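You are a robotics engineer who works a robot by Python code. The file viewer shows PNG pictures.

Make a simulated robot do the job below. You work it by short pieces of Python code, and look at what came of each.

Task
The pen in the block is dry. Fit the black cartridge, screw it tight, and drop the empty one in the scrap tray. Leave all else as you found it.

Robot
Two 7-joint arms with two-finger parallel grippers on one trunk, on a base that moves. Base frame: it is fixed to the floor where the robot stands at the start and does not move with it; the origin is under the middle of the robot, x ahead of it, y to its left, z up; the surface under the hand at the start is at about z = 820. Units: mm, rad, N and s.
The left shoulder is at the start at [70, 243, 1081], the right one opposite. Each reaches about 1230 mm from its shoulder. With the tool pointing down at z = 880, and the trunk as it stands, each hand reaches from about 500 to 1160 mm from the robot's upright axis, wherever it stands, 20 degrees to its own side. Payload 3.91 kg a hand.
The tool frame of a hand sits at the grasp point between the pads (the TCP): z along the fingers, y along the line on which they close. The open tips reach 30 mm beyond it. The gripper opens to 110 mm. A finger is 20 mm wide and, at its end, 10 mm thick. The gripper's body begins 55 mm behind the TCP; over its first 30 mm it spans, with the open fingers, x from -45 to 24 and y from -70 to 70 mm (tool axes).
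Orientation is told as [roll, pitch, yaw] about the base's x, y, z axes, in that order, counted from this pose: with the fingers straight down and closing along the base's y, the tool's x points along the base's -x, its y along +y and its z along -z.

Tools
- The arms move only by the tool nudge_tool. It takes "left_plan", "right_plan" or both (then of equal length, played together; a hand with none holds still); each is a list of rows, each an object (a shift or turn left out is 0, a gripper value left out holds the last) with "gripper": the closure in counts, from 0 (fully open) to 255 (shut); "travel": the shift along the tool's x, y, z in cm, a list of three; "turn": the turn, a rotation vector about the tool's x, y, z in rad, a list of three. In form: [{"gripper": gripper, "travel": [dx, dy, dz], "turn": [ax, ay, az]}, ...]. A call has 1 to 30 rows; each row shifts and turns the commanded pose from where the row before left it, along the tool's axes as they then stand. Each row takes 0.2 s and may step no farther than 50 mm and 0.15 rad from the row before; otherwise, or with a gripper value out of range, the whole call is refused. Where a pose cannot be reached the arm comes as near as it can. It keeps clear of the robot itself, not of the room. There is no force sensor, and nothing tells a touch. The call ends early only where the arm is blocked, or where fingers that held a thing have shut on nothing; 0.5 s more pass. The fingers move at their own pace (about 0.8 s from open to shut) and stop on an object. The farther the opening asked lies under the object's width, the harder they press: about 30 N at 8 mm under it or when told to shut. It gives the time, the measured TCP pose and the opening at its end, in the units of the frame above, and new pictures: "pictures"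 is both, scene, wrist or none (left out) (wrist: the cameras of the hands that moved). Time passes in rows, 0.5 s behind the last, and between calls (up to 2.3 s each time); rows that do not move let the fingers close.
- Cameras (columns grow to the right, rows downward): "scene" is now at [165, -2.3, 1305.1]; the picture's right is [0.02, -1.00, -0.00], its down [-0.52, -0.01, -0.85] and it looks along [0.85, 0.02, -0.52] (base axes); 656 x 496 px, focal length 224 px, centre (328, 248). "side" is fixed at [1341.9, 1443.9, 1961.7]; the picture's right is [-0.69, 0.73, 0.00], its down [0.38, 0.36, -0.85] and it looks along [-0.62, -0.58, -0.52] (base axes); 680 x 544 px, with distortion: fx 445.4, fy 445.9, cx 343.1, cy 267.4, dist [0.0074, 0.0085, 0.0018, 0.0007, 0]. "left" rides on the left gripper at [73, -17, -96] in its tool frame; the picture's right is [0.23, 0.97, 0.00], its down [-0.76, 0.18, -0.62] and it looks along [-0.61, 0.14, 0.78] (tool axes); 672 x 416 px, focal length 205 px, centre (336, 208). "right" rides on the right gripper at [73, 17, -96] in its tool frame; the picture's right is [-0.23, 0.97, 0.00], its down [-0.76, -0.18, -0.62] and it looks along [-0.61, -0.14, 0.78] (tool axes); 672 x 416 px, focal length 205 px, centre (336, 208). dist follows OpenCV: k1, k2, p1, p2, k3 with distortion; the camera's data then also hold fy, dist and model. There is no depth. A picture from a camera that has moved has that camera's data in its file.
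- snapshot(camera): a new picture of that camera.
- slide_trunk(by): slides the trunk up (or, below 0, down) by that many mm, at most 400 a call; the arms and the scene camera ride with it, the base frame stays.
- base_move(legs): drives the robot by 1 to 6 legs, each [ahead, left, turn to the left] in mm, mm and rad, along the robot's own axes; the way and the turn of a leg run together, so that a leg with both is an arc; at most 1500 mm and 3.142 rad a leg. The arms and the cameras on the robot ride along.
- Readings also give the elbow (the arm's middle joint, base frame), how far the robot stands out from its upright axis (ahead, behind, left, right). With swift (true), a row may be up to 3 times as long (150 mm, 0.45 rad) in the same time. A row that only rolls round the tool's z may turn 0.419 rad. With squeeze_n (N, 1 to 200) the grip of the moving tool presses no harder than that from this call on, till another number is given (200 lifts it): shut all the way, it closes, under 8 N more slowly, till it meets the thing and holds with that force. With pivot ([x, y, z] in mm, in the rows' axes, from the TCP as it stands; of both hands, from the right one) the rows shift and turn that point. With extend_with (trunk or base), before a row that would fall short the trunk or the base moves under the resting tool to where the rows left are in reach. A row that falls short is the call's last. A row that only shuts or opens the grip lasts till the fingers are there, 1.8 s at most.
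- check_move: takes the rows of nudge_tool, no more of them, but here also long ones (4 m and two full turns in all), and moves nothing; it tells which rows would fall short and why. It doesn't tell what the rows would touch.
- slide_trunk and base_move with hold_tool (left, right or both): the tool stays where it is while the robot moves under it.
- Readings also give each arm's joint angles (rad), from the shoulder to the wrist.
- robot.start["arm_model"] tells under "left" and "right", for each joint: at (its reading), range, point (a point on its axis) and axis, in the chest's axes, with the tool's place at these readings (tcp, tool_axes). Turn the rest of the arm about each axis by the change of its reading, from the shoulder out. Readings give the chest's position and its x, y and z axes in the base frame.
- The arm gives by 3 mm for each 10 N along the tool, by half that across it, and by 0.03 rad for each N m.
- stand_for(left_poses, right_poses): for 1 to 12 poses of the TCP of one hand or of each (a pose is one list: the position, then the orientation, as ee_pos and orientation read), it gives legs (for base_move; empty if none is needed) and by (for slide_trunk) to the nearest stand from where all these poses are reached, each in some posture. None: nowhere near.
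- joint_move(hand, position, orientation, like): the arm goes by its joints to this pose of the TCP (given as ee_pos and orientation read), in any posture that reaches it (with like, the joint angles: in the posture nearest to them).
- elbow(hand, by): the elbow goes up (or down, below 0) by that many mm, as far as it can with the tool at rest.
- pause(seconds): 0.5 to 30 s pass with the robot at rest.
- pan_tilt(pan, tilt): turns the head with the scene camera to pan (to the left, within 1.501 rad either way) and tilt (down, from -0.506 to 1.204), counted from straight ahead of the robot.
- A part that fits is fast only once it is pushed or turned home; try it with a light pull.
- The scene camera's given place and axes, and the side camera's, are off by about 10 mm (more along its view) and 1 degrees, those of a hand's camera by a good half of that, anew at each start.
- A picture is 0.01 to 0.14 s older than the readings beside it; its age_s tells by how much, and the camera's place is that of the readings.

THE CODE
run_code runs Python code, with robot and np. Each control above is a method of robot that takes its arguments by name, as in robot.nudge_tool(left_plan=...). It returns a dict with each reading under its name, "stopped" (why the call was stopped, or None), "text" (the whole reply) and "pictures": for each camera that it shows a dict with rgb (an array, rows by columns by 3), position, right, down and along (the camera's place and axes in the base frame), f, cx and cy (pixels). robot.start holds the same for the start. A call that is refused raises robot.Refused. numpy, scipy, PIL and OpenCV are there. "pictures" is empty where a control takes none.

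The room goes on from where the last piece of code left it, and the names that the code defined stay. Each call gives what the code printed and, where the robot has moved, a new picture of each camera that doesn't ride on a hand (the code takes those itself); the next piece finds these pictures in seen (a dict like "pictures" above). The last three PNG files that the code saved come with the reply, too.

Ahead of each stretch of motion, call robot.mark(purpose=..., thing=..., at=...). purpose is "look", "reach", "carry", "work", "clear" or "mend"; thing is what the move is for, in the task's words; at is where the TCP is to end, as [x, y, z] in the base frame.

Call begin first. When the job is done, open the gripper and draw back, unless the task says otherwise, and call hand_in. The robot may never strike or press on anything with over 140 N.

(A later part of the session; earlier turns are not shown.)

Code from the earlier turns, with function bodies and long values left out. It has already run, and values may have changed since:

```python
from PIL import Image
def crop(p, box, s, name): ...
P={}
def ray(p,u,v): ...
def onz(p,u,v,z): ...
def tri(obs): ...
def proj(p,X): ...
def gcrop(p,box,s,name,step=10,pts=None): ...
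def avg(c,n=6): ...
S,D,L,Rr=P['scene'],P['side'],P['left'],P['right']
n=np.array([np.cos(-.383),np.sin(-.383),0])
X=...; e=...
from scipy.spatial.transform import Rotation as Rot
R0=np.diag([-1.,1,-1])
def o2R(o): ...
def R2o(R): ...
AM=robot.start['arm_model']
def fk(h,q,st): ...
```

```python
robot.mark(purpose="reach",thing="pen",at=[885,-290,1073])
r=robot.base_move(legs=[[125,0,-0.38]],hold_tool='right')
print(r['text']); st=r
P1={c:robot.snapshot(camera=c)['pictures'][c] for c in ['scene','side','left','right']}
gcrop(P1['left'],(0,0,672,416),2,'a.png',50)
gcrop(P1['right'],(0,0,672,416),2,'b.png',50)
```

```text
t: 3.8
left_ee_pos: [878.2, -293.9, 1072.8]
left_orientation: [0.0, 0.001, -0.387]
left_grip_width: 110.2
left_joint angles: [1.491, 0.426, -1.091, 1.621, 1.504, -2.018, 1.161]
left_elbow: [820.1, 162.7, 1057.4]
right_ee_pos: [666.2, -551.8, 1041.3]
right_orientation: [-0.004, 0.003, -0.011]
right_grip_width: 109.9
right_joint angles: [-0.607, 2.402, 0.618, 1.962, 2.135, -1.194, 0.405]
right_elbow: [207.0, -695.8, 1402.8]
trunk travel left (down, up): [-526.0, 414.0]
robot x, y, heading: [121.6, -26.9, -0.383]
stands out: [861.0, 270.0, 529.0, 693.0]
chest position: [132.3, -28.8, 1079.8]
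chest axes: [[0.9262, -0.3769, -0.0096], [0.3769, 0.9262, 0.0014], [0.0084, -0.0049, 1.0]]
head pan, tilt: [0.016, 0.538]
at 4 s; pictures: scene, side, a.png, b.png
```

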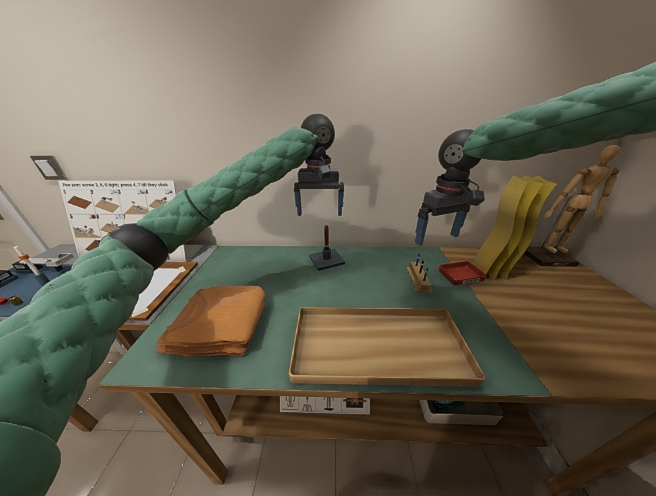

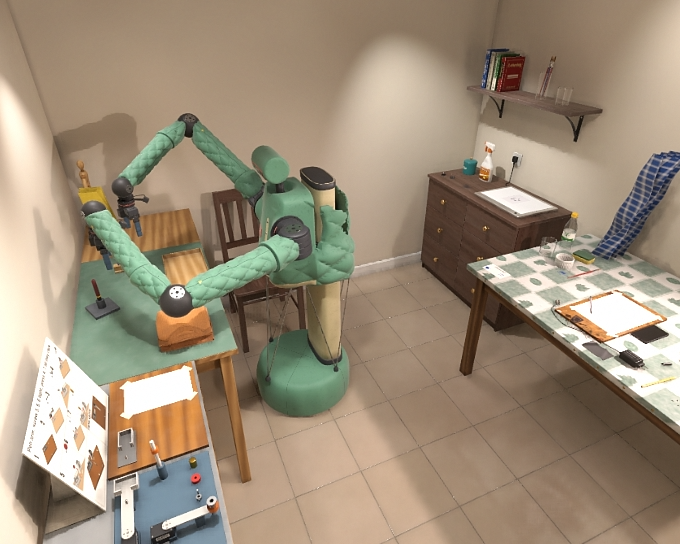

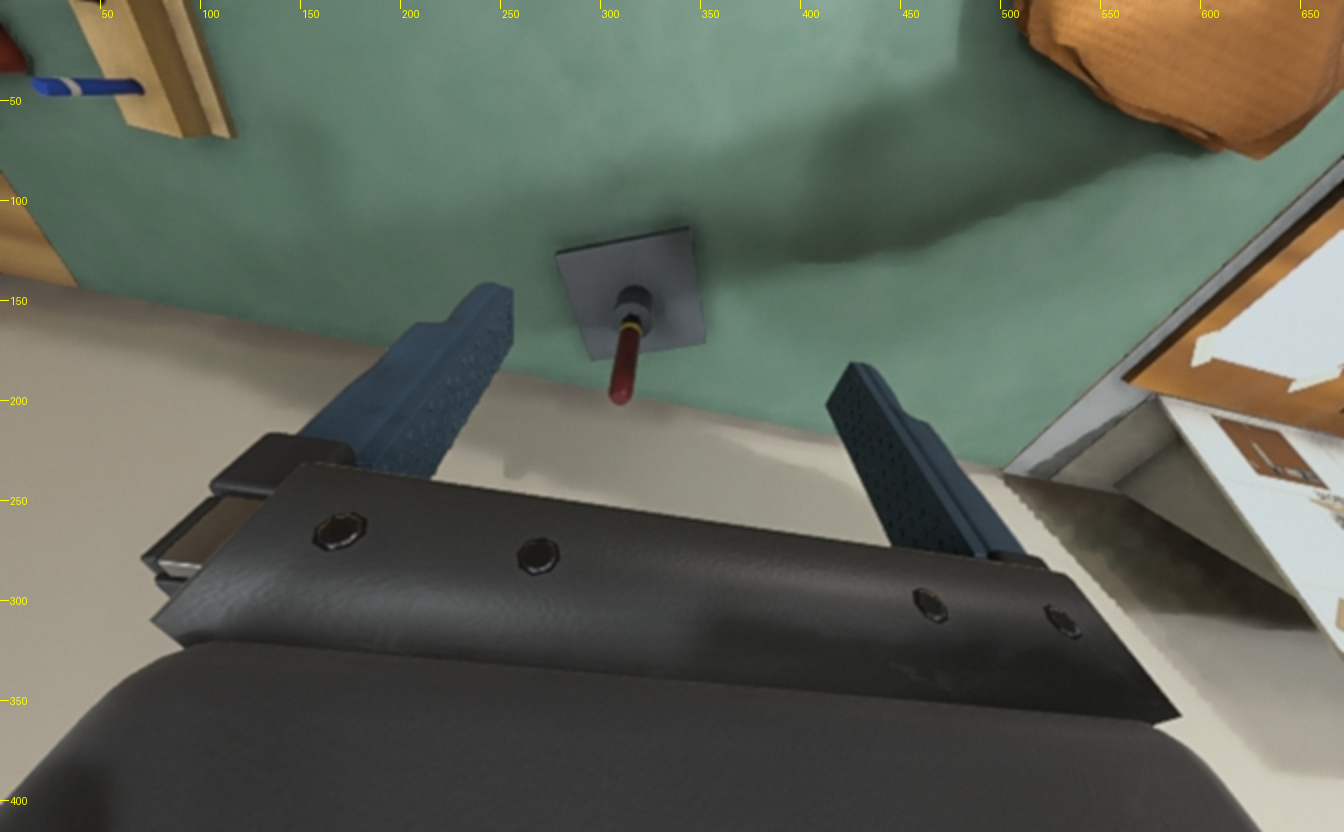

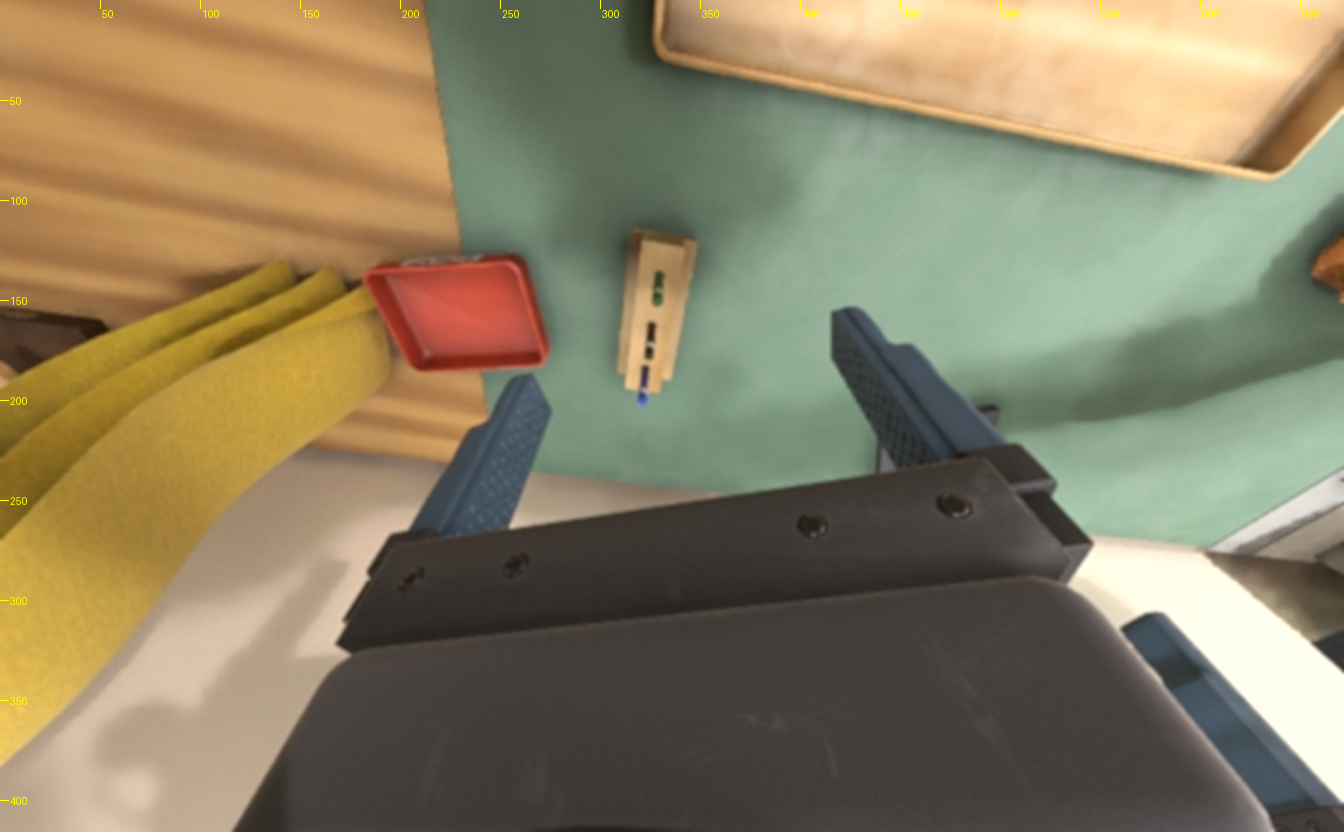

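```python
def tag(p,st,h):
    p=dict(p); p['tcp']=np.array(st[h+'_ee_pos'],float); p['R']=o2R(st[h+'_orientation']); p['w']=st[h+'_grip_width']; p['h']=h; return p
def shot(h,n=4):
    rs=[robot.snapshot(camera=h) for i in range(n)]
    p=dict(rs[-1]['pictures'][h]); p['rgb']=np.mean([q['pictures'][h]['rgb'].astype(float) for q in rs],0).round().astype(np.uint8)
    if h in('left','right'):
        s=rs[-1] if (h+'_ee_pos') in rs[-1] else st
        p=tag(p,s,h)
    return p
r=robot.snapshot(camera='left'); print(r.keys(), r['text'])
L0=tag(P['left'],robot.start,'left'); Rr0=tag(P['right'],robot.start,'right')
L1=shot('left'); Rr1=shot('right'); S1=shot('scene')
print(np.abs(L1['rgb'].astype(int)-P1['left']['rgb']).mean())
for p in (L0,L1,Rr0,Rr1):
    print(p['R'].T@(p['position']-p['tcp']), (p['R'].T@np.array([p['right'],p['down'],p['along']]).T).T.round(4))
def tp(p,x): return proj(p,p['tcp']+p['R']@np.array(x,float))
pts=[tp(L1,(sx*10,sy*55.1,z)) for sx in(-1,1) for sy in (-1,1) for z in (30,0,-30)]
gcrop(L1,(160,105,500,290),4,'a.png',10,pts)
pts=[tp(Rr1,(sx*10,sy*55,z)) for sx in(-1,1) for sy in (-1,1) for z in (30,0,-30)]
gcrop(Rr1,(180,105,520,290),4,'b.png',10,pts)
gcrop(L1,(270,105,365,210),10,'c.png',5)
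```

```text
dict_keys(['stopped', 'text', 'taken', 'pictures']) taken
10.502174908424909
[ 73.3        -16.00439197 -95.6160522 ] [[ 0.2271  0.9738 -0.0017]
 [-0.7617  0.1764 -0.6234]
 [-0.6068  0.1429  0.7819]]
[ 72.19268209 -15.99262852 -96.62785564] [[ 0.2286  0.9735 -0.0017]
 [-0.7617  0.1779 -0.6231]
 [-0.6063  0.1436  0.7822]]
[ 72.88062719  15.9761568  -96.64319217] [[-2.286e-01  9.735e-01 -9.000e-04]
 [-7.603e-01 -1.791e-01 -6.244e-01]
 [-6.079e-01 -1.421e-01  7.810e-01]]
[ 71.98934713  17.22432493 -97.05414226] [[-2.280e-01  9.737e-01 -4.000e-04]
 [-7.606e-01 -1.784e-01 -6.242e-01]
 [-6.079e-01 -1.420e-01  7.813e-01]]
at 4 s; pictures: a.png, b.png, c.png
```

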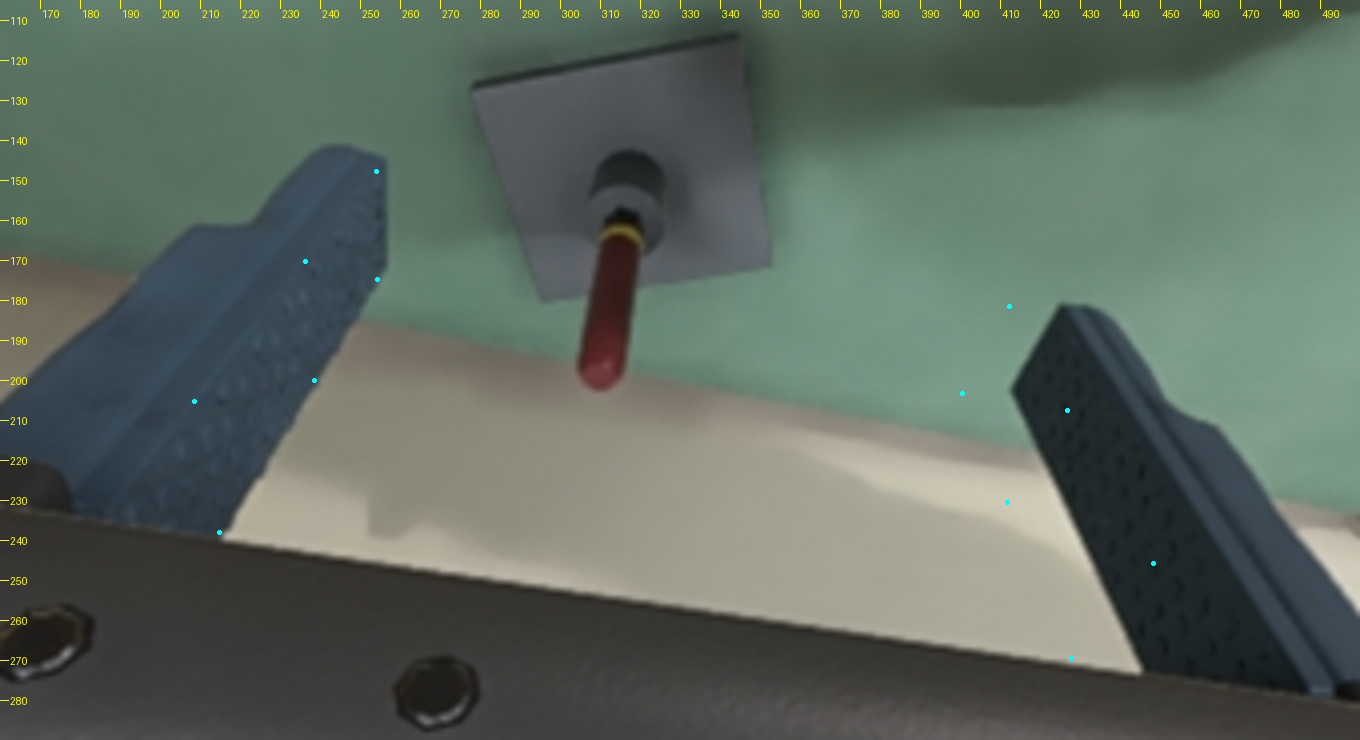

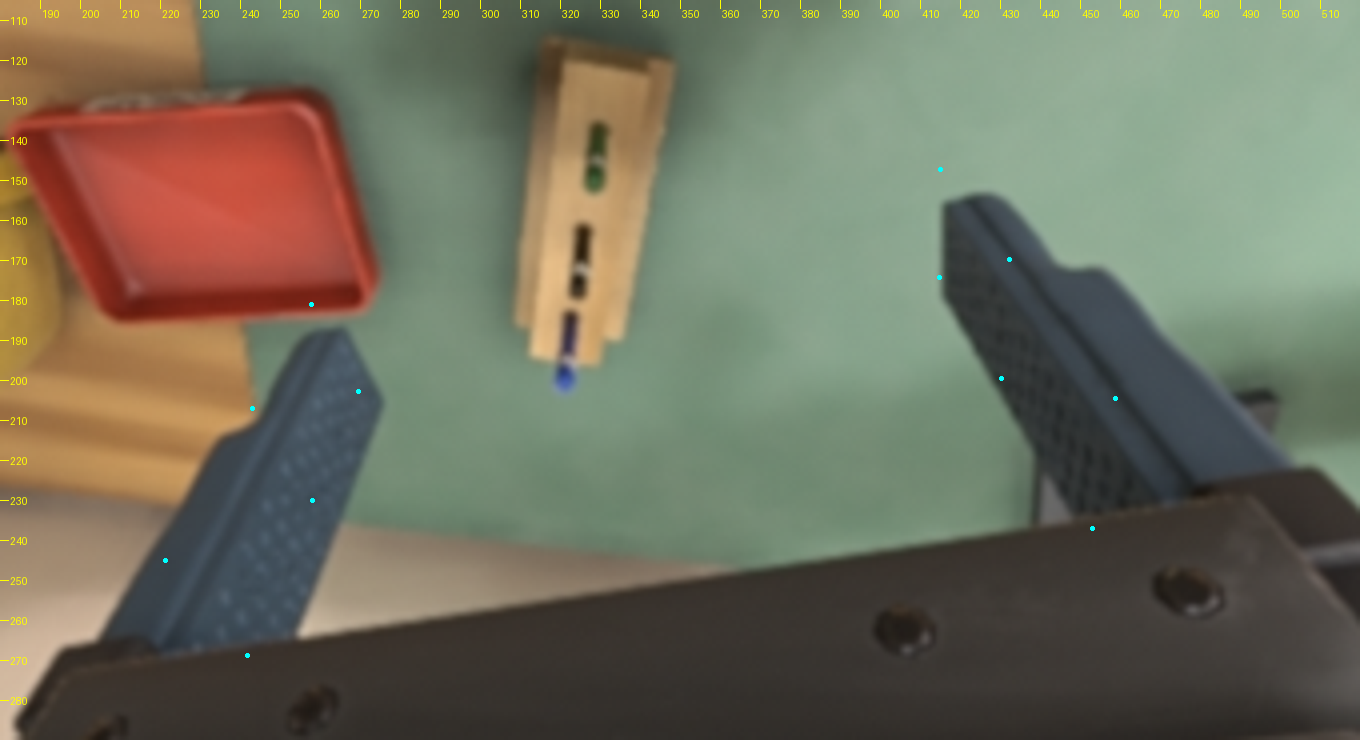

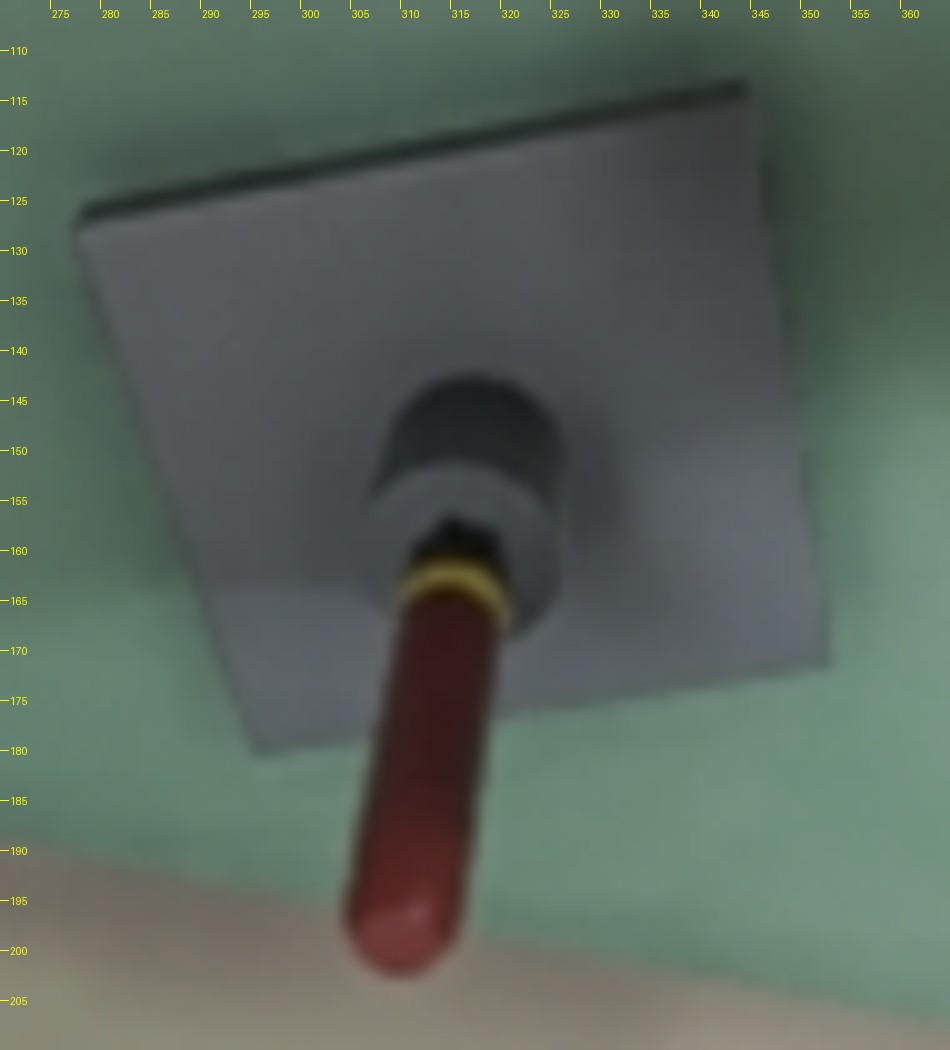

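```python
def bright(p,g=0.6):
    q=dict(p); q['rgb']=(255*(p['rgb']/255.)**g).astype(np.uint8); return q
def two(ims,name):
    W=sum(i.width for i in ims);H=max(i.height for i in ims);o=Image.new('RGB',(W,H));x=0
    for i in ims:o.paste(i,(x,0));x+=i.width
    o.save(name)
two([gcrop(bright(L1),(170,130,270,250),7,None,10),gcrop(bright(L1),(400,170,520,290),7,None,10)],'a.png')
two([gcrop(bright(Rr1),(195,170,295,290),7,None,10),gcrop(bright(Rr1),(400,140,510,260),7,None,10)],'b.png')
two([gcrop(S1,(302,218,352,276),14,None,5),gcrop(S1,(400,245,450,300),14,None,5)],'c.png')
```

```text
at 4 s; pictures: a.png, b.png, c.png
```

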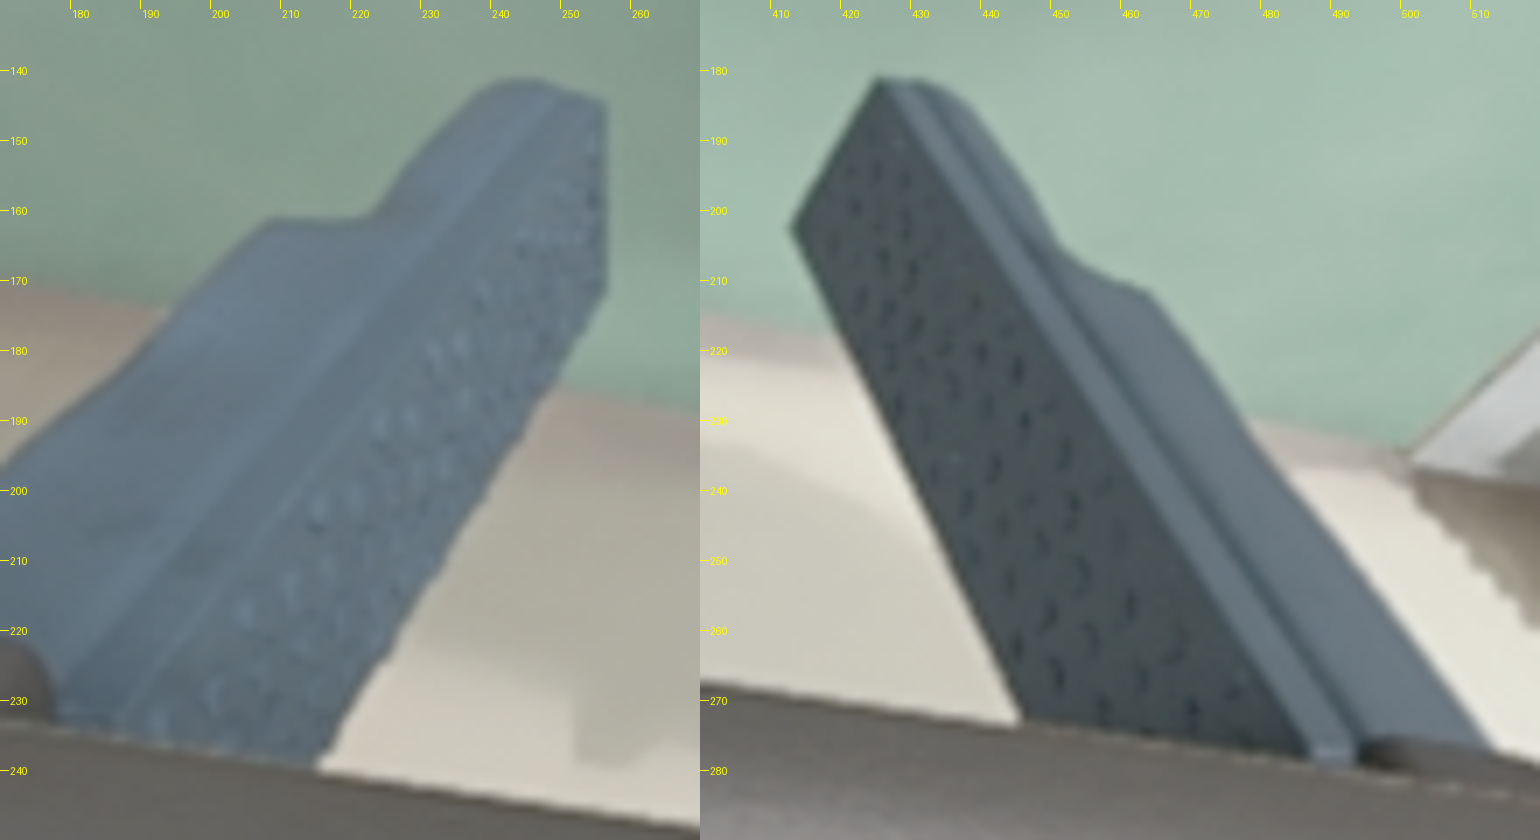

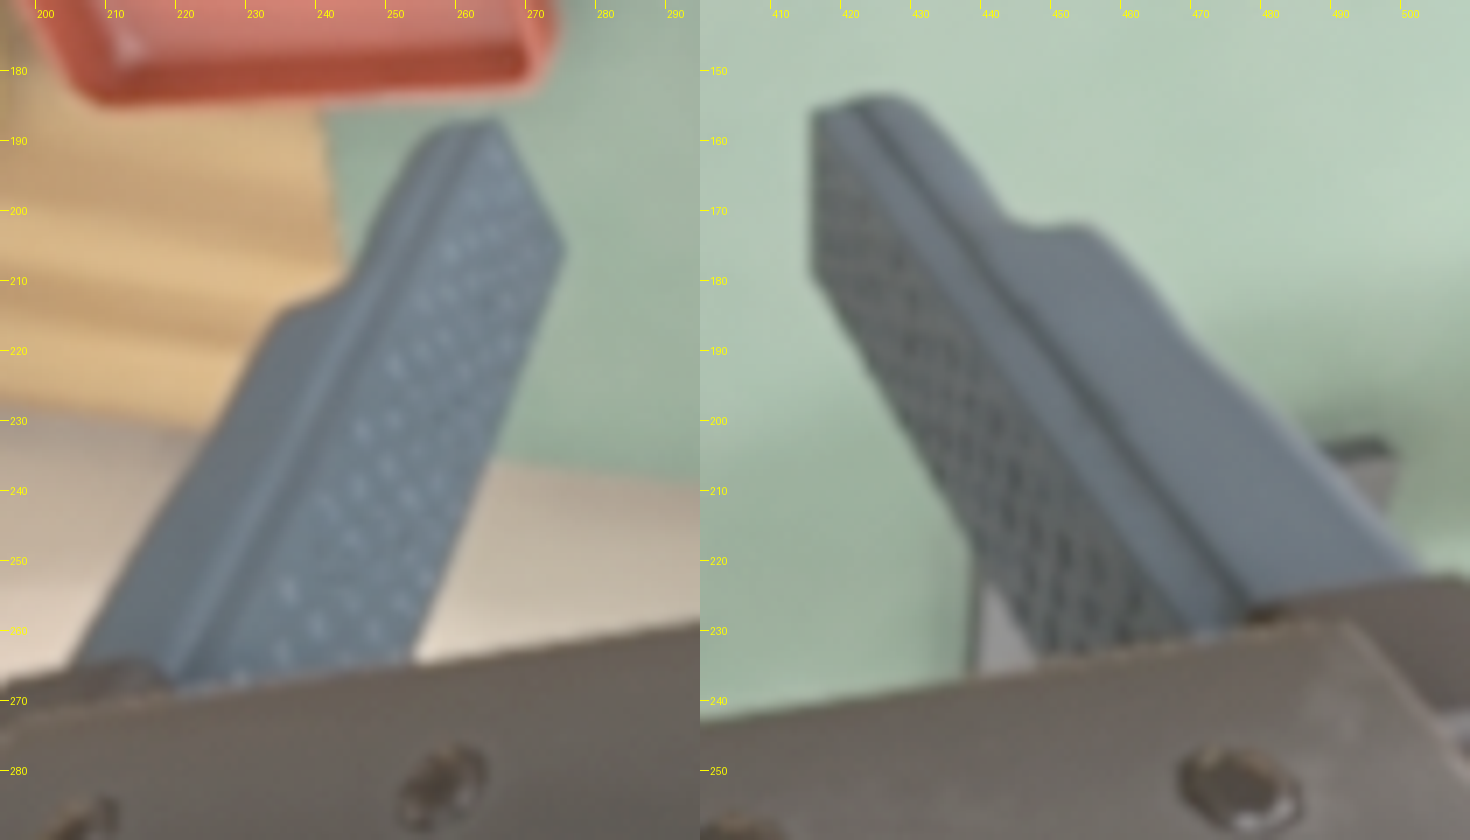

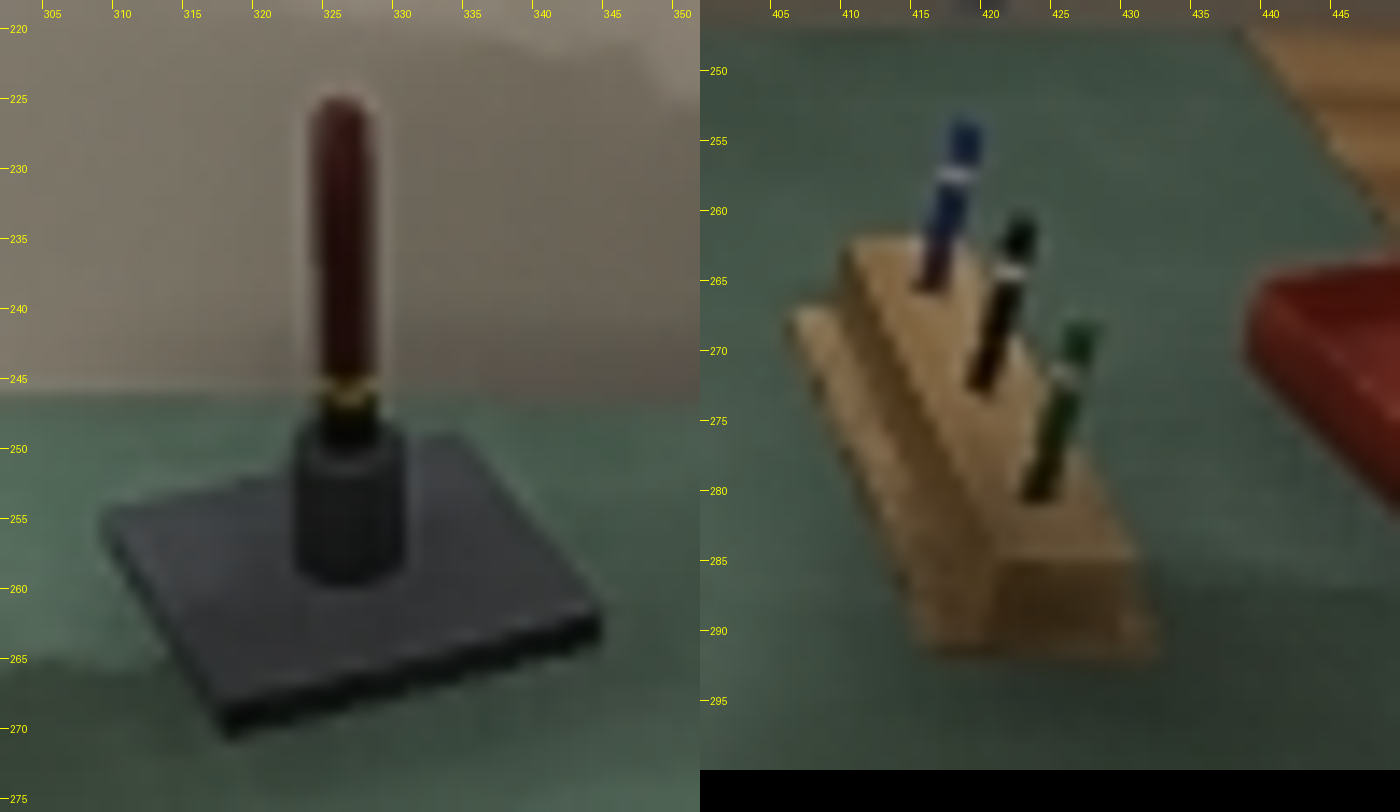

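```python
from scipy.optimize import least_squares
PICS={'L0':('left',L0),'L1':('left',L1),'R0':('right',Rr0),'R1':('right',Rr1),'S0':('scene',S),'S1':('scene',S1),'D':('side',D)}
NOM={}
for h,ps in (('left',(L0,L1)),('right',(Rr0,Rr1))):
    Rc=Rot.from_matrix([p['R'].T@np.array([p['right'],p['down'],p['along']]).T for p in ps]).mean().as_matrix()
    NOM[h]=(np.array([72.7,-16.6 if h=='left' else 16.6,-96.3]),Rc)
PAR={}  # name -> (value, prior mean, sigma)
def par(n,v,s=None):
    v=np.atleast_1d(np.array(v,float)); PAR[n]=[v.copy(),v.copy(),np.broadcast_to(np.array(1e3 if s is None else s,float),v.shape)]
for c,(sp,sr) in {'left':(6,.012),'right':(6,.012),'scene':(12,.02),'side':(12,.02)}.items():
    par('cam_'+c,np.zeros(6),[sp]*3+[sr]*3)
def addpic(n,c,p,sp=.4,sr=.001):
    PICS[n]=(c,p); par('pic_'+n,np.zeros(6),[sp]*3+[sr]*3)
for n_,(c,p) in list(PICS.items()): addpic(n_,c,p, 1.5 if n_[-1]=='0' else .4, .002 if n_[-1]=='0' else .001)
par('a',9.5,1);par('zt',30,.5);par('g',0,.3)
par('scr',[24,-65,20,50],[3,5,10,10])
def camT(V,h):
    e=V['cam_'+h]; c,Rc=NOM[h]; return c+Rc@e[:3], Rc@Rot.from_rotvec(e[3:]).as_matrix()
def handpose(p):
    c,Rc=NOM[p['h']]; Rw=np.array([p['right'],p['down'],p['along']]).T
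    R=Rot.from_matrix([Rw@Rc.T,p['R']]).mean().as_matrix()
    return (p['position']-R@c+p['tcp'])/2,R
def camW(V,n):
    c,p=PICS[n]; e=V['cam_'+c]; d=V['pic_'+n]
    if c in NOM:
        if 'hp' not in p: p['hp']=handpose(p)
        t,R=p['hp']; R=Rot.from_rotvec(d[3:]).as_matrix()@R; ct,Rt=camT(V,c)
        return t+d[:3]+R@ct,R@Rt
    Rw=np.array([p['right'],p['down'],p['along']]).T
    return p['position']+d[:3]+Rw@e[:3],Rot.from_rotvec(d[3:]).as_matrix()@Rw@Rot.from_rotvec(e[3:]).as_matrix()
def pj(cam,p,X):
    d=(np.asarray(X,float)-cam[0])@cam[1]; x=d[...,0]/d[...,2];y=d[...,1]/d[...,2]
    if 'dist' in p:
        k1,k2,p1,p2,k3=p['dist'];r2=x*x+y*y;k=1+k1*r2+k2*r2*r2
        x,y=x*k+2*p1*x*y+p2*(r2+2*x*x),y*k+p1*(r2+2*y*y)+2*p2*x*y
    return np.stack([p['cx']+p['f']*x,p['cy']+p.get('fy',p['f'])*y],-1)
OBS=[] # (view, kind, fn(V), uv, sigma); view 'Tleft'/'Tright' = tool frame
def ob(v,fn,uv,s=.5,kind='pt',label=''): OBS.append((v,kind,fn,np.array(uv,float),s,label))
def fin(sx,sy,w,z=None): return lambda V:np.array([sx*V['a'][0],sy*(w/2+V['g'][0]),V['zt'][0] if z is None else z])
def finl(sx,sy,w): return lambda V:np.array([fin(sx,sy,w)(V),fin(sx,sy,w,-30)(V)])
for v,w,pts,ls in (('Tleft',110,{(1,-1):(256.7,144.5),(-1,-1):(256.7,171.5),(1,1):(425.3,180.8),(-1,1):(412.8,202.5)},{(-1,-1):(215,239.5),(1,-1):(186,235),(-1,1):(445.7,272.7),(1,1):(487.5,277)}),
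                 ('Tright',110,{(1,-1):(266,186.8),(-1,-1):(276,205.5),(1,1):(415.7,155.7),(-1,1):(415.7,179)},{(-1,-1):(254,264.5),(1,-1):(226,268),(-1,1):(448.5,234.5),(1,1):(470,230.5)})):
    for k,uv in pts.items(): ob(v,fin(*k,w),uv,.4,label='tip%s'%(k,))
    for k,uv in ls.items(): ob(v,finl(*k,w),uv,1.5 if k==(1,-1) else .5,'line',label='edge%s'%(k,))
def scr(i): return lambda V:np.array([V['scr'][0],[-V['scr'][3],-V['scr'][2],V['scr'][2],V['scr'][3]][i],V['scr'][1]])
for i,uv in enumerate([(170,265.5),(269,277.5),(465,302),(531.5,310)]): ob('Tleft',scr(i),uv,1,label='screw')
for i,uv in enumerate([(205,290),(258,282.5),(406,262.5),(477,253)]): ob('Tright',scr(i),uv,1,label='screw')
par('pen',[935,-336]);par('plate',[50,55,0,835]);par('ztop',972);par('zring',890);par('zsock',872)
def pc(sx,sy):
    def f(V):
        a,b,t,z=V['plate'];return np.array([V['pen'][0]+sx*a*np.cos(t)-sy*b*np.sin(t),V['pen'][1]+sx*a*np.sin(t)+sy*b*np.cos(t),z])
    return f
def ax(z): return lambda V:np.array([*V['pen'],V[z][0]])
for v,uvs in {'S0':[(404.5,255.5),(433,254.7),(398.3,243.2),(424.3,243.2)],'L0':[(120.5,117),(37,100.7),(143.5,172.5),(75,161)],'D':[(120,308),(108.3,297.2),(96.5,318),(85,307.5)],
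  'L1':[(345,114.8),(277.3,127.8),(353,171.7),(295.3,180.8)],'S1':[(318,268.3),(345,261.5),(309,254.7),(334.8,249)]}.items():
    for k,uv in zip([(-1,1),(-1,-1),(1,1),(1,-1)],uvs): ob(v,pc(*k),uv,.5,label='plate')
for v,uv in {'S0':(421.8,217.7),'D':(93,279.8),'L1':(310.1,198),'S1':(326.3,225.7)}.items(): ob(v,ax('ztop'),uv,.7,label='top')
for v,uv in {'S0':(417.4,236.5),'L0':(60.5,155),'D':(98.7,296),'S1':(326.9,245.6),'L1':(315.3,166.5)}.items(): ob(v,ax('zring'),uv,.7,label='ring')
for v,uv in {'L0':(73.5,149.7),'L1':(316.2,160.4),'S1':(327,249.7)}.items(): ob(v,ax('zsock'),uv,.6,label='sock')
par('rack',[720,-583,-.38,38]);par('zct',898);par('zcb',853)
def ct(i,z): return lambda V:np.array([V['rack'][0]+i*V['rack'][3]*np.cos(V['rack'][2]),V['rack'][1]+i*V['rack'][3]*np.sin(V['rack'][2]),V[z][0]])
for (i,z),o in {(0,'zct'):{'S0':(523.8,269.3),'R0':(320.2,177),'D':(125.3,255),'S1':(423,261)},(0,'zcb'):{'S0':(517.7,281),'R0':(322.2,161.5),'D':(127.5,263),'S1':(419.8,272.7)},
 (1,'zct'):{'S0':(520.7,262),'R0':(316.8,199.5),'D':(116,256.5),'S1':(419,254),'L1':(20,43.5)},(1,'zcb'):{'S0':(514.7,273.5),'R0':(319,183.5),'D':(118.5,264.5),'S1':(416.3,265.4),'L1':(68,43.8)},
 (-1,'zct'):{'S0':(527.8,277),'R0':(324,149.5),'S1':(427.3,268.7)},(-1,'zcb'):{'S0':(521.3,288.8),'R0':(326,136),'D':(136.5,261.5),'S1':(424,280.4)}}.items():
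    for v,uv in o.items(): ob(v,ct(i,z),uv,1.5 if v=='L1' else .6,label='cart')
def solve(show=True,thr=2):
    names=list(PAR); idx={};k=0
    for n_ in names: idx[n_]=slice(k,k+len(PAR[n_][0]));k+=len(PAR[n_][0])
    x0=np.concatenate([PAR[n_][0] for n_ in names]);mu=np.concatenate([PAR[n_][1] for n_ in names]);sg=np.concatenate([PAR[n_][2] for n_ in names])
    def res(x,split=False):
        V={n_:x[idx[n_]] for n_ in names}; C={}; out=[]
        for v,kind,fn,uv,s,lb in OBS:
            if v not in C: C[v]=(camT(V,v[1:]),L1) if v[0]=='T' else (camW(V,v),PICS[v][1])
            if kind=='fn': out.append(np.atleast_1d(fn(V,C[v][0],C[v][1],uv))/s); continue
            q=pj(*C[v],fn(V))
            if kind=='pt': out.append((q-uv)/s)
            else:
                d=q[1]-q[0];d/=np.linalg.norm(d); out.append(np.atleast_1d(((uv-q[0])@np.array([-d[1],d[0]]))/s))
        if split: return out
        return np.concatenate(out+[(x-mu)/sg])
    so=least_squares(res,x0,x_scale=np.minimum(sg,1),loss='soft_l1',f_scale=2)
    cov=np.linalg.pinv(so.jac.T@so.jac,rcond=1e-15); sd=np.sqrt(np.diag(cov))
    global V,SD
    V={n_:so.x[idx[n_]] for n_ in names};SD={n_:sd[idx[n_]] for n_ in names}
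    for n_ in names: PAR[n_][0]=V[n_].copy()
    if show:
        print('cost',so.cost,len(so.fun)-len(x0))
        for n_ in names:
            if not n_.startswith('pic_'): print(n_,V[n_].round(3),SD[n_].round(3))
        for o,r_ in zip(OBS,res(so.x,True)):
            if np.abs(r_).max()>thr: print('  big',o[0],o[5],(r_*o[4]).round(1))
np.set_printoptions(suppress=True,linewidth=160)
solve()
```

```text
cost 15.193602147288027 154
cam_left [-4.512 -0.207  9.847 -0.005 -0.002 -0.001] [0.375 0.493 0.848 0.003 0.003 0.002]
cam_right [-2.    -0.963 -7.546  0.005 -0.003 -0.002] [0.421 0.571 0.933 0.003 0.003 0.002]
cam_scene [ 2.618 -3.482  0.024  0.001 -0.004  0.006] [5.563 6.068 3.589 0.007 0.007 0.005]
cam_side [-5.811  2.549 -2.176 -0.004 -0.003 -0.   ] [10.966 10.488 10.287  0.005  0.005  0.008]
a [9.348] [0.104]
zt [29.967] [0.495]
g [0.035] [0.295]
scr [ 22.534 -62.43   24.892  45.37 ] [0.518 0.8   0.311 0.505]
pen [ 945.926 -339.848] [1.301 0.773]
plate [ 48.756  54.435   0.018 830.211] [0.351 0.346 0.005 2.094]
ztop [966.306] [1.953]
zring [886.2] [2.01]
zsock [867.262] [2.079]
rack [ 723.183 -587.673   -0.404   40.178] [1.174 1.499 0.009 0.486]
zct [894.668] [1.978]
zcb [848.001] [2.188]
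at 4 s; pictures: none, as the robot has not moved
```

```python
def cray(n_,u,v):
    o,Rw=camW(V,n_);p=dict(PICS[n_][1]);p.update(position=o,right=Rw[:,0],down=Rw[:,1],along=Rw[:,2]);return p,u,v
for v,uv in [('S1',(302,246.2)),('S1',(352,246.6)),('S1',(438,247)),('L1',(270,189)),('L1',(365,207)),('L1',(501,235)),('L1',(39,143))]:
    X=onz(*cray(v,*uv),820);print('edge',X.round(),(X@n).round())
for uv in [(233,296),(190,278),(250,301)]:
    X=onz(*cray('S0',*uv),0);print('floor',X.round(),X@n)
print('pen',np.array([*V['pen'],0])@n)
print('switch',[ (x, x@n,e) for x,e in [tri([cray('S0',218.7,141),cray('S1',29,156)]),tri([cray('S0',223,158),cray('S1',43,179)])]])
def Ryaw(y): return o2R([0,0,y])
def cnt(w): return int(round(255*(1-w/110.)))
CUR={h:[np.array(st[h+'_ee_pos'],float),o2R(st[h+'_orientation'])] for h in ('left','right')}
CUR['left']=list(handpose(L1));CUR['right']=list(handpose(Rr1))
YAW={'left':-.387,'right':-.011}
def rows(h,poses):
    p,R=CUR[h];out=[]
    for q,Q,g in poses:
        row={'travel':[float(x) for x in (R.T@(q-p)/10).round(4)],'turn':[float(x) for x in Rot.from_matrix(R.T@Q).as_rotvec().round(5)]}
        if g is not None: row['gripper']=int(g)
        out.append(row);p,R=q,Q
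    return out
def ease(N,a=.25,b=.25):
    t=(np.arange(N)+.5)/N;v=np.minimum(1,np.minimum(t/a if a else 1,(1-t)/b if b else 1));v=np.ones(N)*v;return np.cumsum(v)/v.sum()
from scipy.special import comb
def path(h,ctrl,yaw,N,g=None,a=.2,b=.2,p0=None,y0=None,yw=(0,1)):
    P_=np.array([CUR[h][0] if p0 is None else p0]+list(ctrl),float);m=len(P_)-1
    fresh=y0 is None
    y0=YAW[h] if y0 is None else y0
    err=Rot.from_matrix(CUR[h][1]@Ryaw(y0).T).as_rotvec() if fresh else np.zeros(3)
    out=[]
    for s in ease(N,a,b):
        q=sum(comb(m,i)*s**i*(1-s)**(m-i)*P_[i] for i in range(m+1))
        u=np.clip((s-yw[0])/(yw[1]-yw[0]),0,1)
        out.append((q,Rot.from_rotvec(err*(1-s)).as_matrix()@Ryaw(y0+(yaw-y0)*u),g))
    return out
def brief(r,hs=('left','right')):
    print('t',r['t'],'stopped',r['stopped'],'trunk',r['trunk travel left (down, up)'])
    for h in hs: print(h,r[h+'_ee_pos'],r[h+'_orientation'],'w',r[h+'_grip_width'],'q',r[h+'_joint angles'],'elb',r[h+'_elbow'],'cmd',CUR[h][0].round(1),round(YAW[h],3))
def go(left=None,right=None,**kw):
    global st
    pl={h:ps for h,ps in (('left',left),('right',right)) if ps}
    r=robot.nudge_tool(**{h+'_plan':rows(h,ps) for h,ps in pl.items()},**kw)
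    for h,ps in pl.items():
        for q,Q,g in ps:
            y=R2o(Q)[2];YAW[h]+=(y-YAW[h]+np.pi)%(2*np.pi)-np.pi
        CUR[h]=[ps[-1][0].copy(),ps[-1][1].copy()]
    st=r;brief(r,list(pl))
    if r['stopped']: print(r['text'])
    return r
px,py=V['pen']
A1=path('left',[[px,py,1060],[px,py,1005]],-2.3,16,cnt(45),.15,.1)
A2=path('left',[[px,py,947]],-3.0,4,None,p0=A1[-1][0],y0=-2.3)
A3=path('left',[[px,py,949]],1.7,10,None,0,0,p0=A2[-1][0],y0=-3.0)
print(max(np.linalg.norm(x['turn']) for x in rows('left',A1)))
print(robot.check_move(left_plan=rows('left',A1+A2+A3))['text'])
```

```text
edge [1084. -279.  820.] 1110.0
edge [1001. -475.  820.] 1106.0
edge [ 863. -808.  820.] 1102.0
edge [1013. -452.  820.] 1108.0
edge [1088. -269.  820.] 1110.0
edge [1225.   47.  820.] 1119.0
edge [ 862. -808.  820.] 1101.0
floor [1546.  828.    0.] 1124.5342599808578
floor [1782. 1323.    0.] 1158.86956979251
floor [1489.  666.    0.] 1131.8988946715544
pen 1004.3942237612642
switch [(array([1431.31106347,  581.65701497, 1187.04176428]), np.float64(1110.2412677701031), [0.1, 0.1]), (array([1398.10096255,  565.16360058, 1111.94158966]), np.float64(1085.6009831056224), [2.1, 2.1])]
0.13586002649786288
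every row is in reach
at 4 s; pictures: scene, side
```

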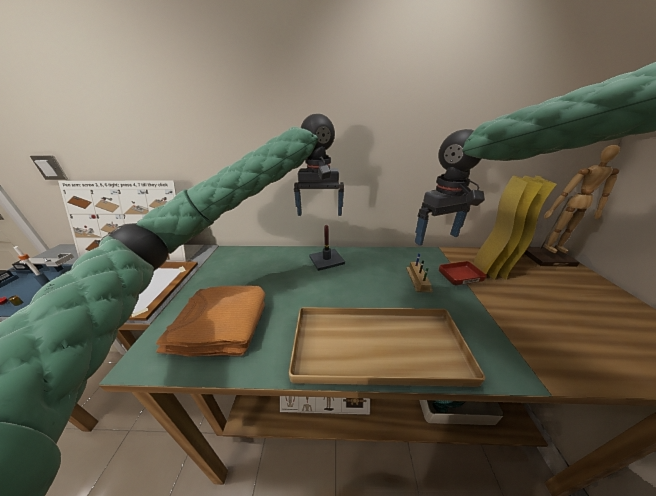

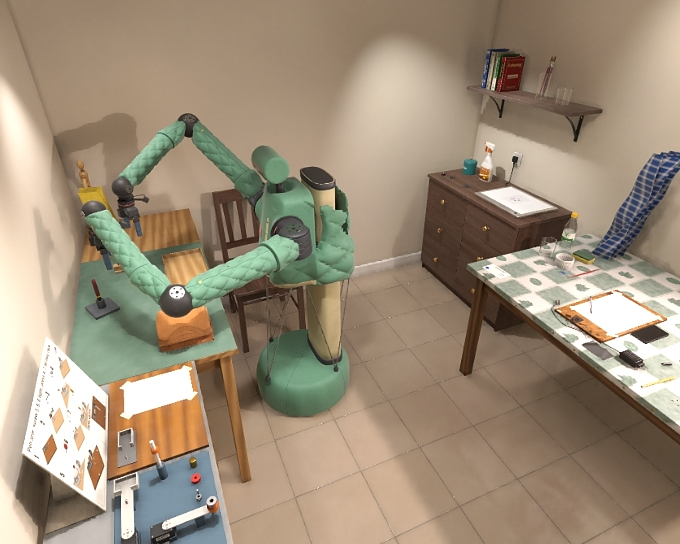

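```python
robot.mark(purpose="reach",thing="pen barrel",at=[px,py,947])
r=go(left=A1)
L2=shot('left');addpic('L2','left',L2);V['pic_L2']=np.zeros(6)
def W(n_,X): return pj(camW(V,n_),PICS[n_][1],X)
def newpic(n_,c):
    p=shot(c);addpic(n_,c,p);V['pic_'+n_]=np.zeros(6);return p
def penpts(n_): return [W(n_,f(V)) for f in [pc(-1,1),pc(-1,-1),pc(1,1),pc(1,-1),ax('ztop'),ax('zring'),ax('zsock')]]
print(np.round(penpts('L2'),1))
gcrop(L2,(0,0,672,416),2,'a.png',50,penpts('L2'))
gcrop(bright(L2),(270,30,410,200),7,'b.png',10,penpts('L2'))
```

```text
t 8.2 stopped None trunk [-526.0, 414.0]
left [944.5, -337.8, 1008.0] [-0.003, 0.0, -2.298] w 44.5 q [1.635, 0.403, -1.429, 1.421, 1.6, -1.74, -0.887] elb [818.7, 147.5, 1117.9] cmd [ 945.9 -339.8 1005. ] -2.3
[[282.9  95.7]
 [330.5 169.3]
 [359.1  42.4]
 [395.2 136.2]
 [346.  170.7]
 [343.3 132.5]
 [342.9 126.6]]
at 8 s; pictures: scene, side, a.png, b.png
```

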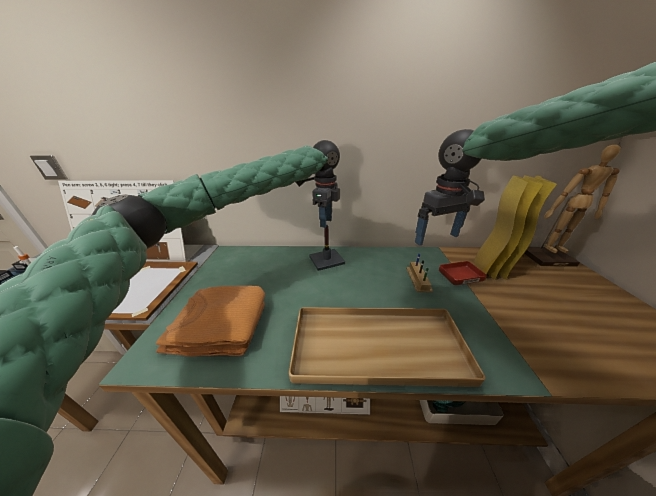

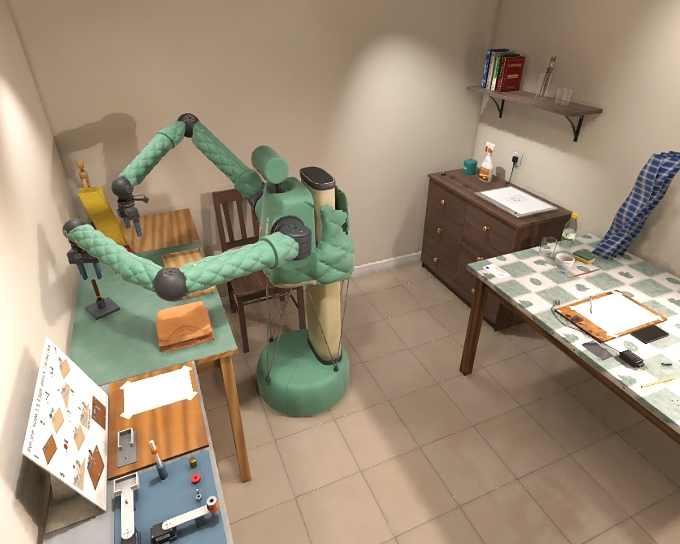

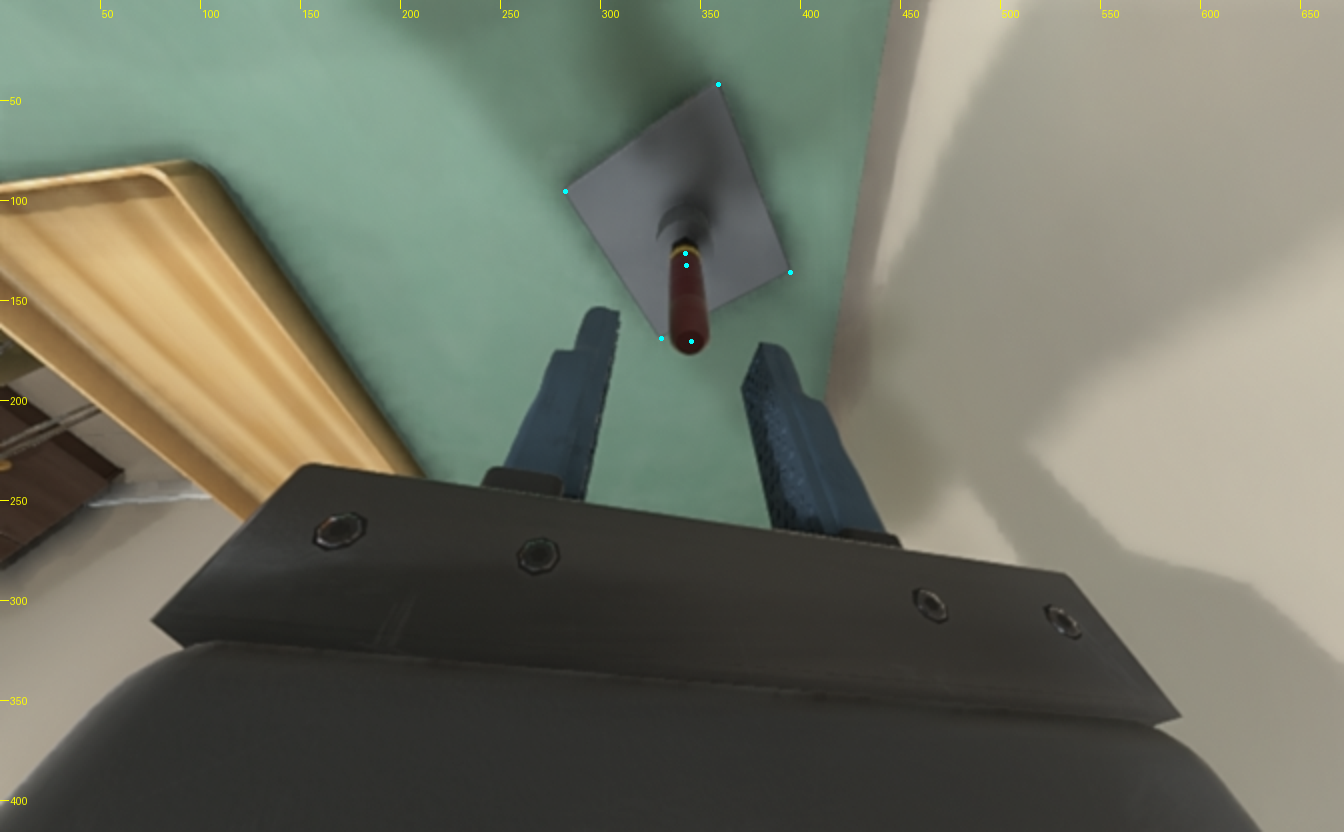

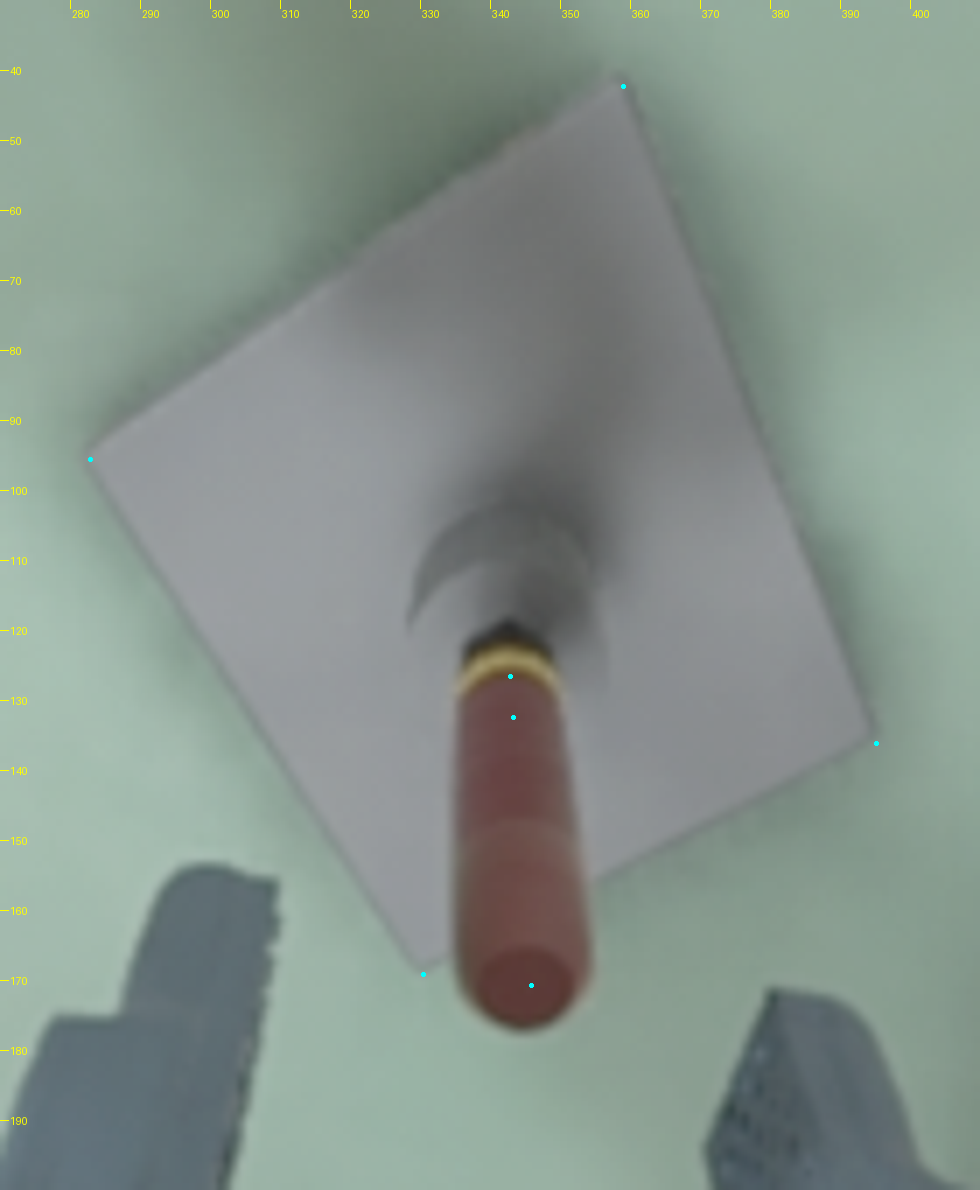

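```python
def campose(p):
    c,Rc=NOM[p['h']]; Rw=np.array([p['right'],p['down'],p['along']]).T; R=Rot.from_matrix(Rw@Rc.T).as_matrix()
    return (p['position']-R@c).round(2),R2o(R).round(4)
for p in (L0,L1,L2): print(campose(p),p['tcp'])
for k,uv in zip([(-1,1),(-1,-1),(1,1),(1,-1)],[(282.2,94.7),(330,168.8),(358.2,40.5),(395,135.3)]): ob('L2',pc(*k),uv,.5,label='plate')
ob('L2',ax('ztop'),(344.8,171.3),.3,label='top');ob('L2',ax('zring'),(342.6,130.7),.7,label='ring')
ob('Tleft',fin(1,1,44.5),(379.7,171),.5,label='t2');ob('Tleft',fin(-1,1,44.5),(370.2,194),.5,label='t2');ob('Tleft',fin(1,-1,44.5),(309.8,155.7),.5,label='t2')
solve()
print(robot.check_move(left_plan=[{'travel':[0,0,0]}]))
```

```text
(array([ 801.13,   34.85, 1072.33]), array([ 0.0011, -0.0002, -0.0008])) [ 801.7   34.3 1073. ]
(array([ 878.89, -293.47, 1073.11]), array([-0.0001,  0.0012, -0.3862])) [ 878.2 -293.9 1072.8]
(array([ 944.37, -335.72, 1007.42]), array([-0.0058,  0.0011, -2.2972])) [ 944.5 -337.8 1008. ]
cost 22.408331679111292 172
cam_left [-4.559 -0.391  9.299 -0.008 -0.001 -0.001] [0.29  0.415 0.734 0.002 0.002 0.001]
cam_right [-2.055 -1.119 -8.23   0.004 -0.002 -0.002] [0.406 0.528 0.807 0.003 0.003 0.002]
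cam_scene [ 2.576 -3.726 -1.443  0.002 -0.005  0.007] [5.559 6.021 3.565 0.007 0.007 0.004]
cam_side [-5.612 -0.048 -0.587 -0.004 -0.003 -0.001] [10.907 10.131  9.795  0.005  0.005  0.008]
a [9.407] [0.094]
zt [29.974] [0.495]
g [0.319] [0.242]
scr [ 22.725 -62.728  25.027  45.608] [0.459 0.704 0.278 0.442]
pen [ 945.728 -338.958] [0.389 0.483]
plate [ 48.671  54.422   0.019 831.474] [0.263 0.277 0.003 1.314]
ztop [968.869] [0.983]
zring [887.142] [1.369]
zsock [868.537] [1.436]
rack [ 723.398 -587.421   -0.403   40.25 ] [0.95  1.43  0.009 0.469]
zct [895.002] [1.611]
zcb [848.335] [1.799]
{'stopped': None, 'text': 'every row is in reach', 'every row is in reach': '', 'pictures': {}}
at 8 s; pictures: scene, side
```

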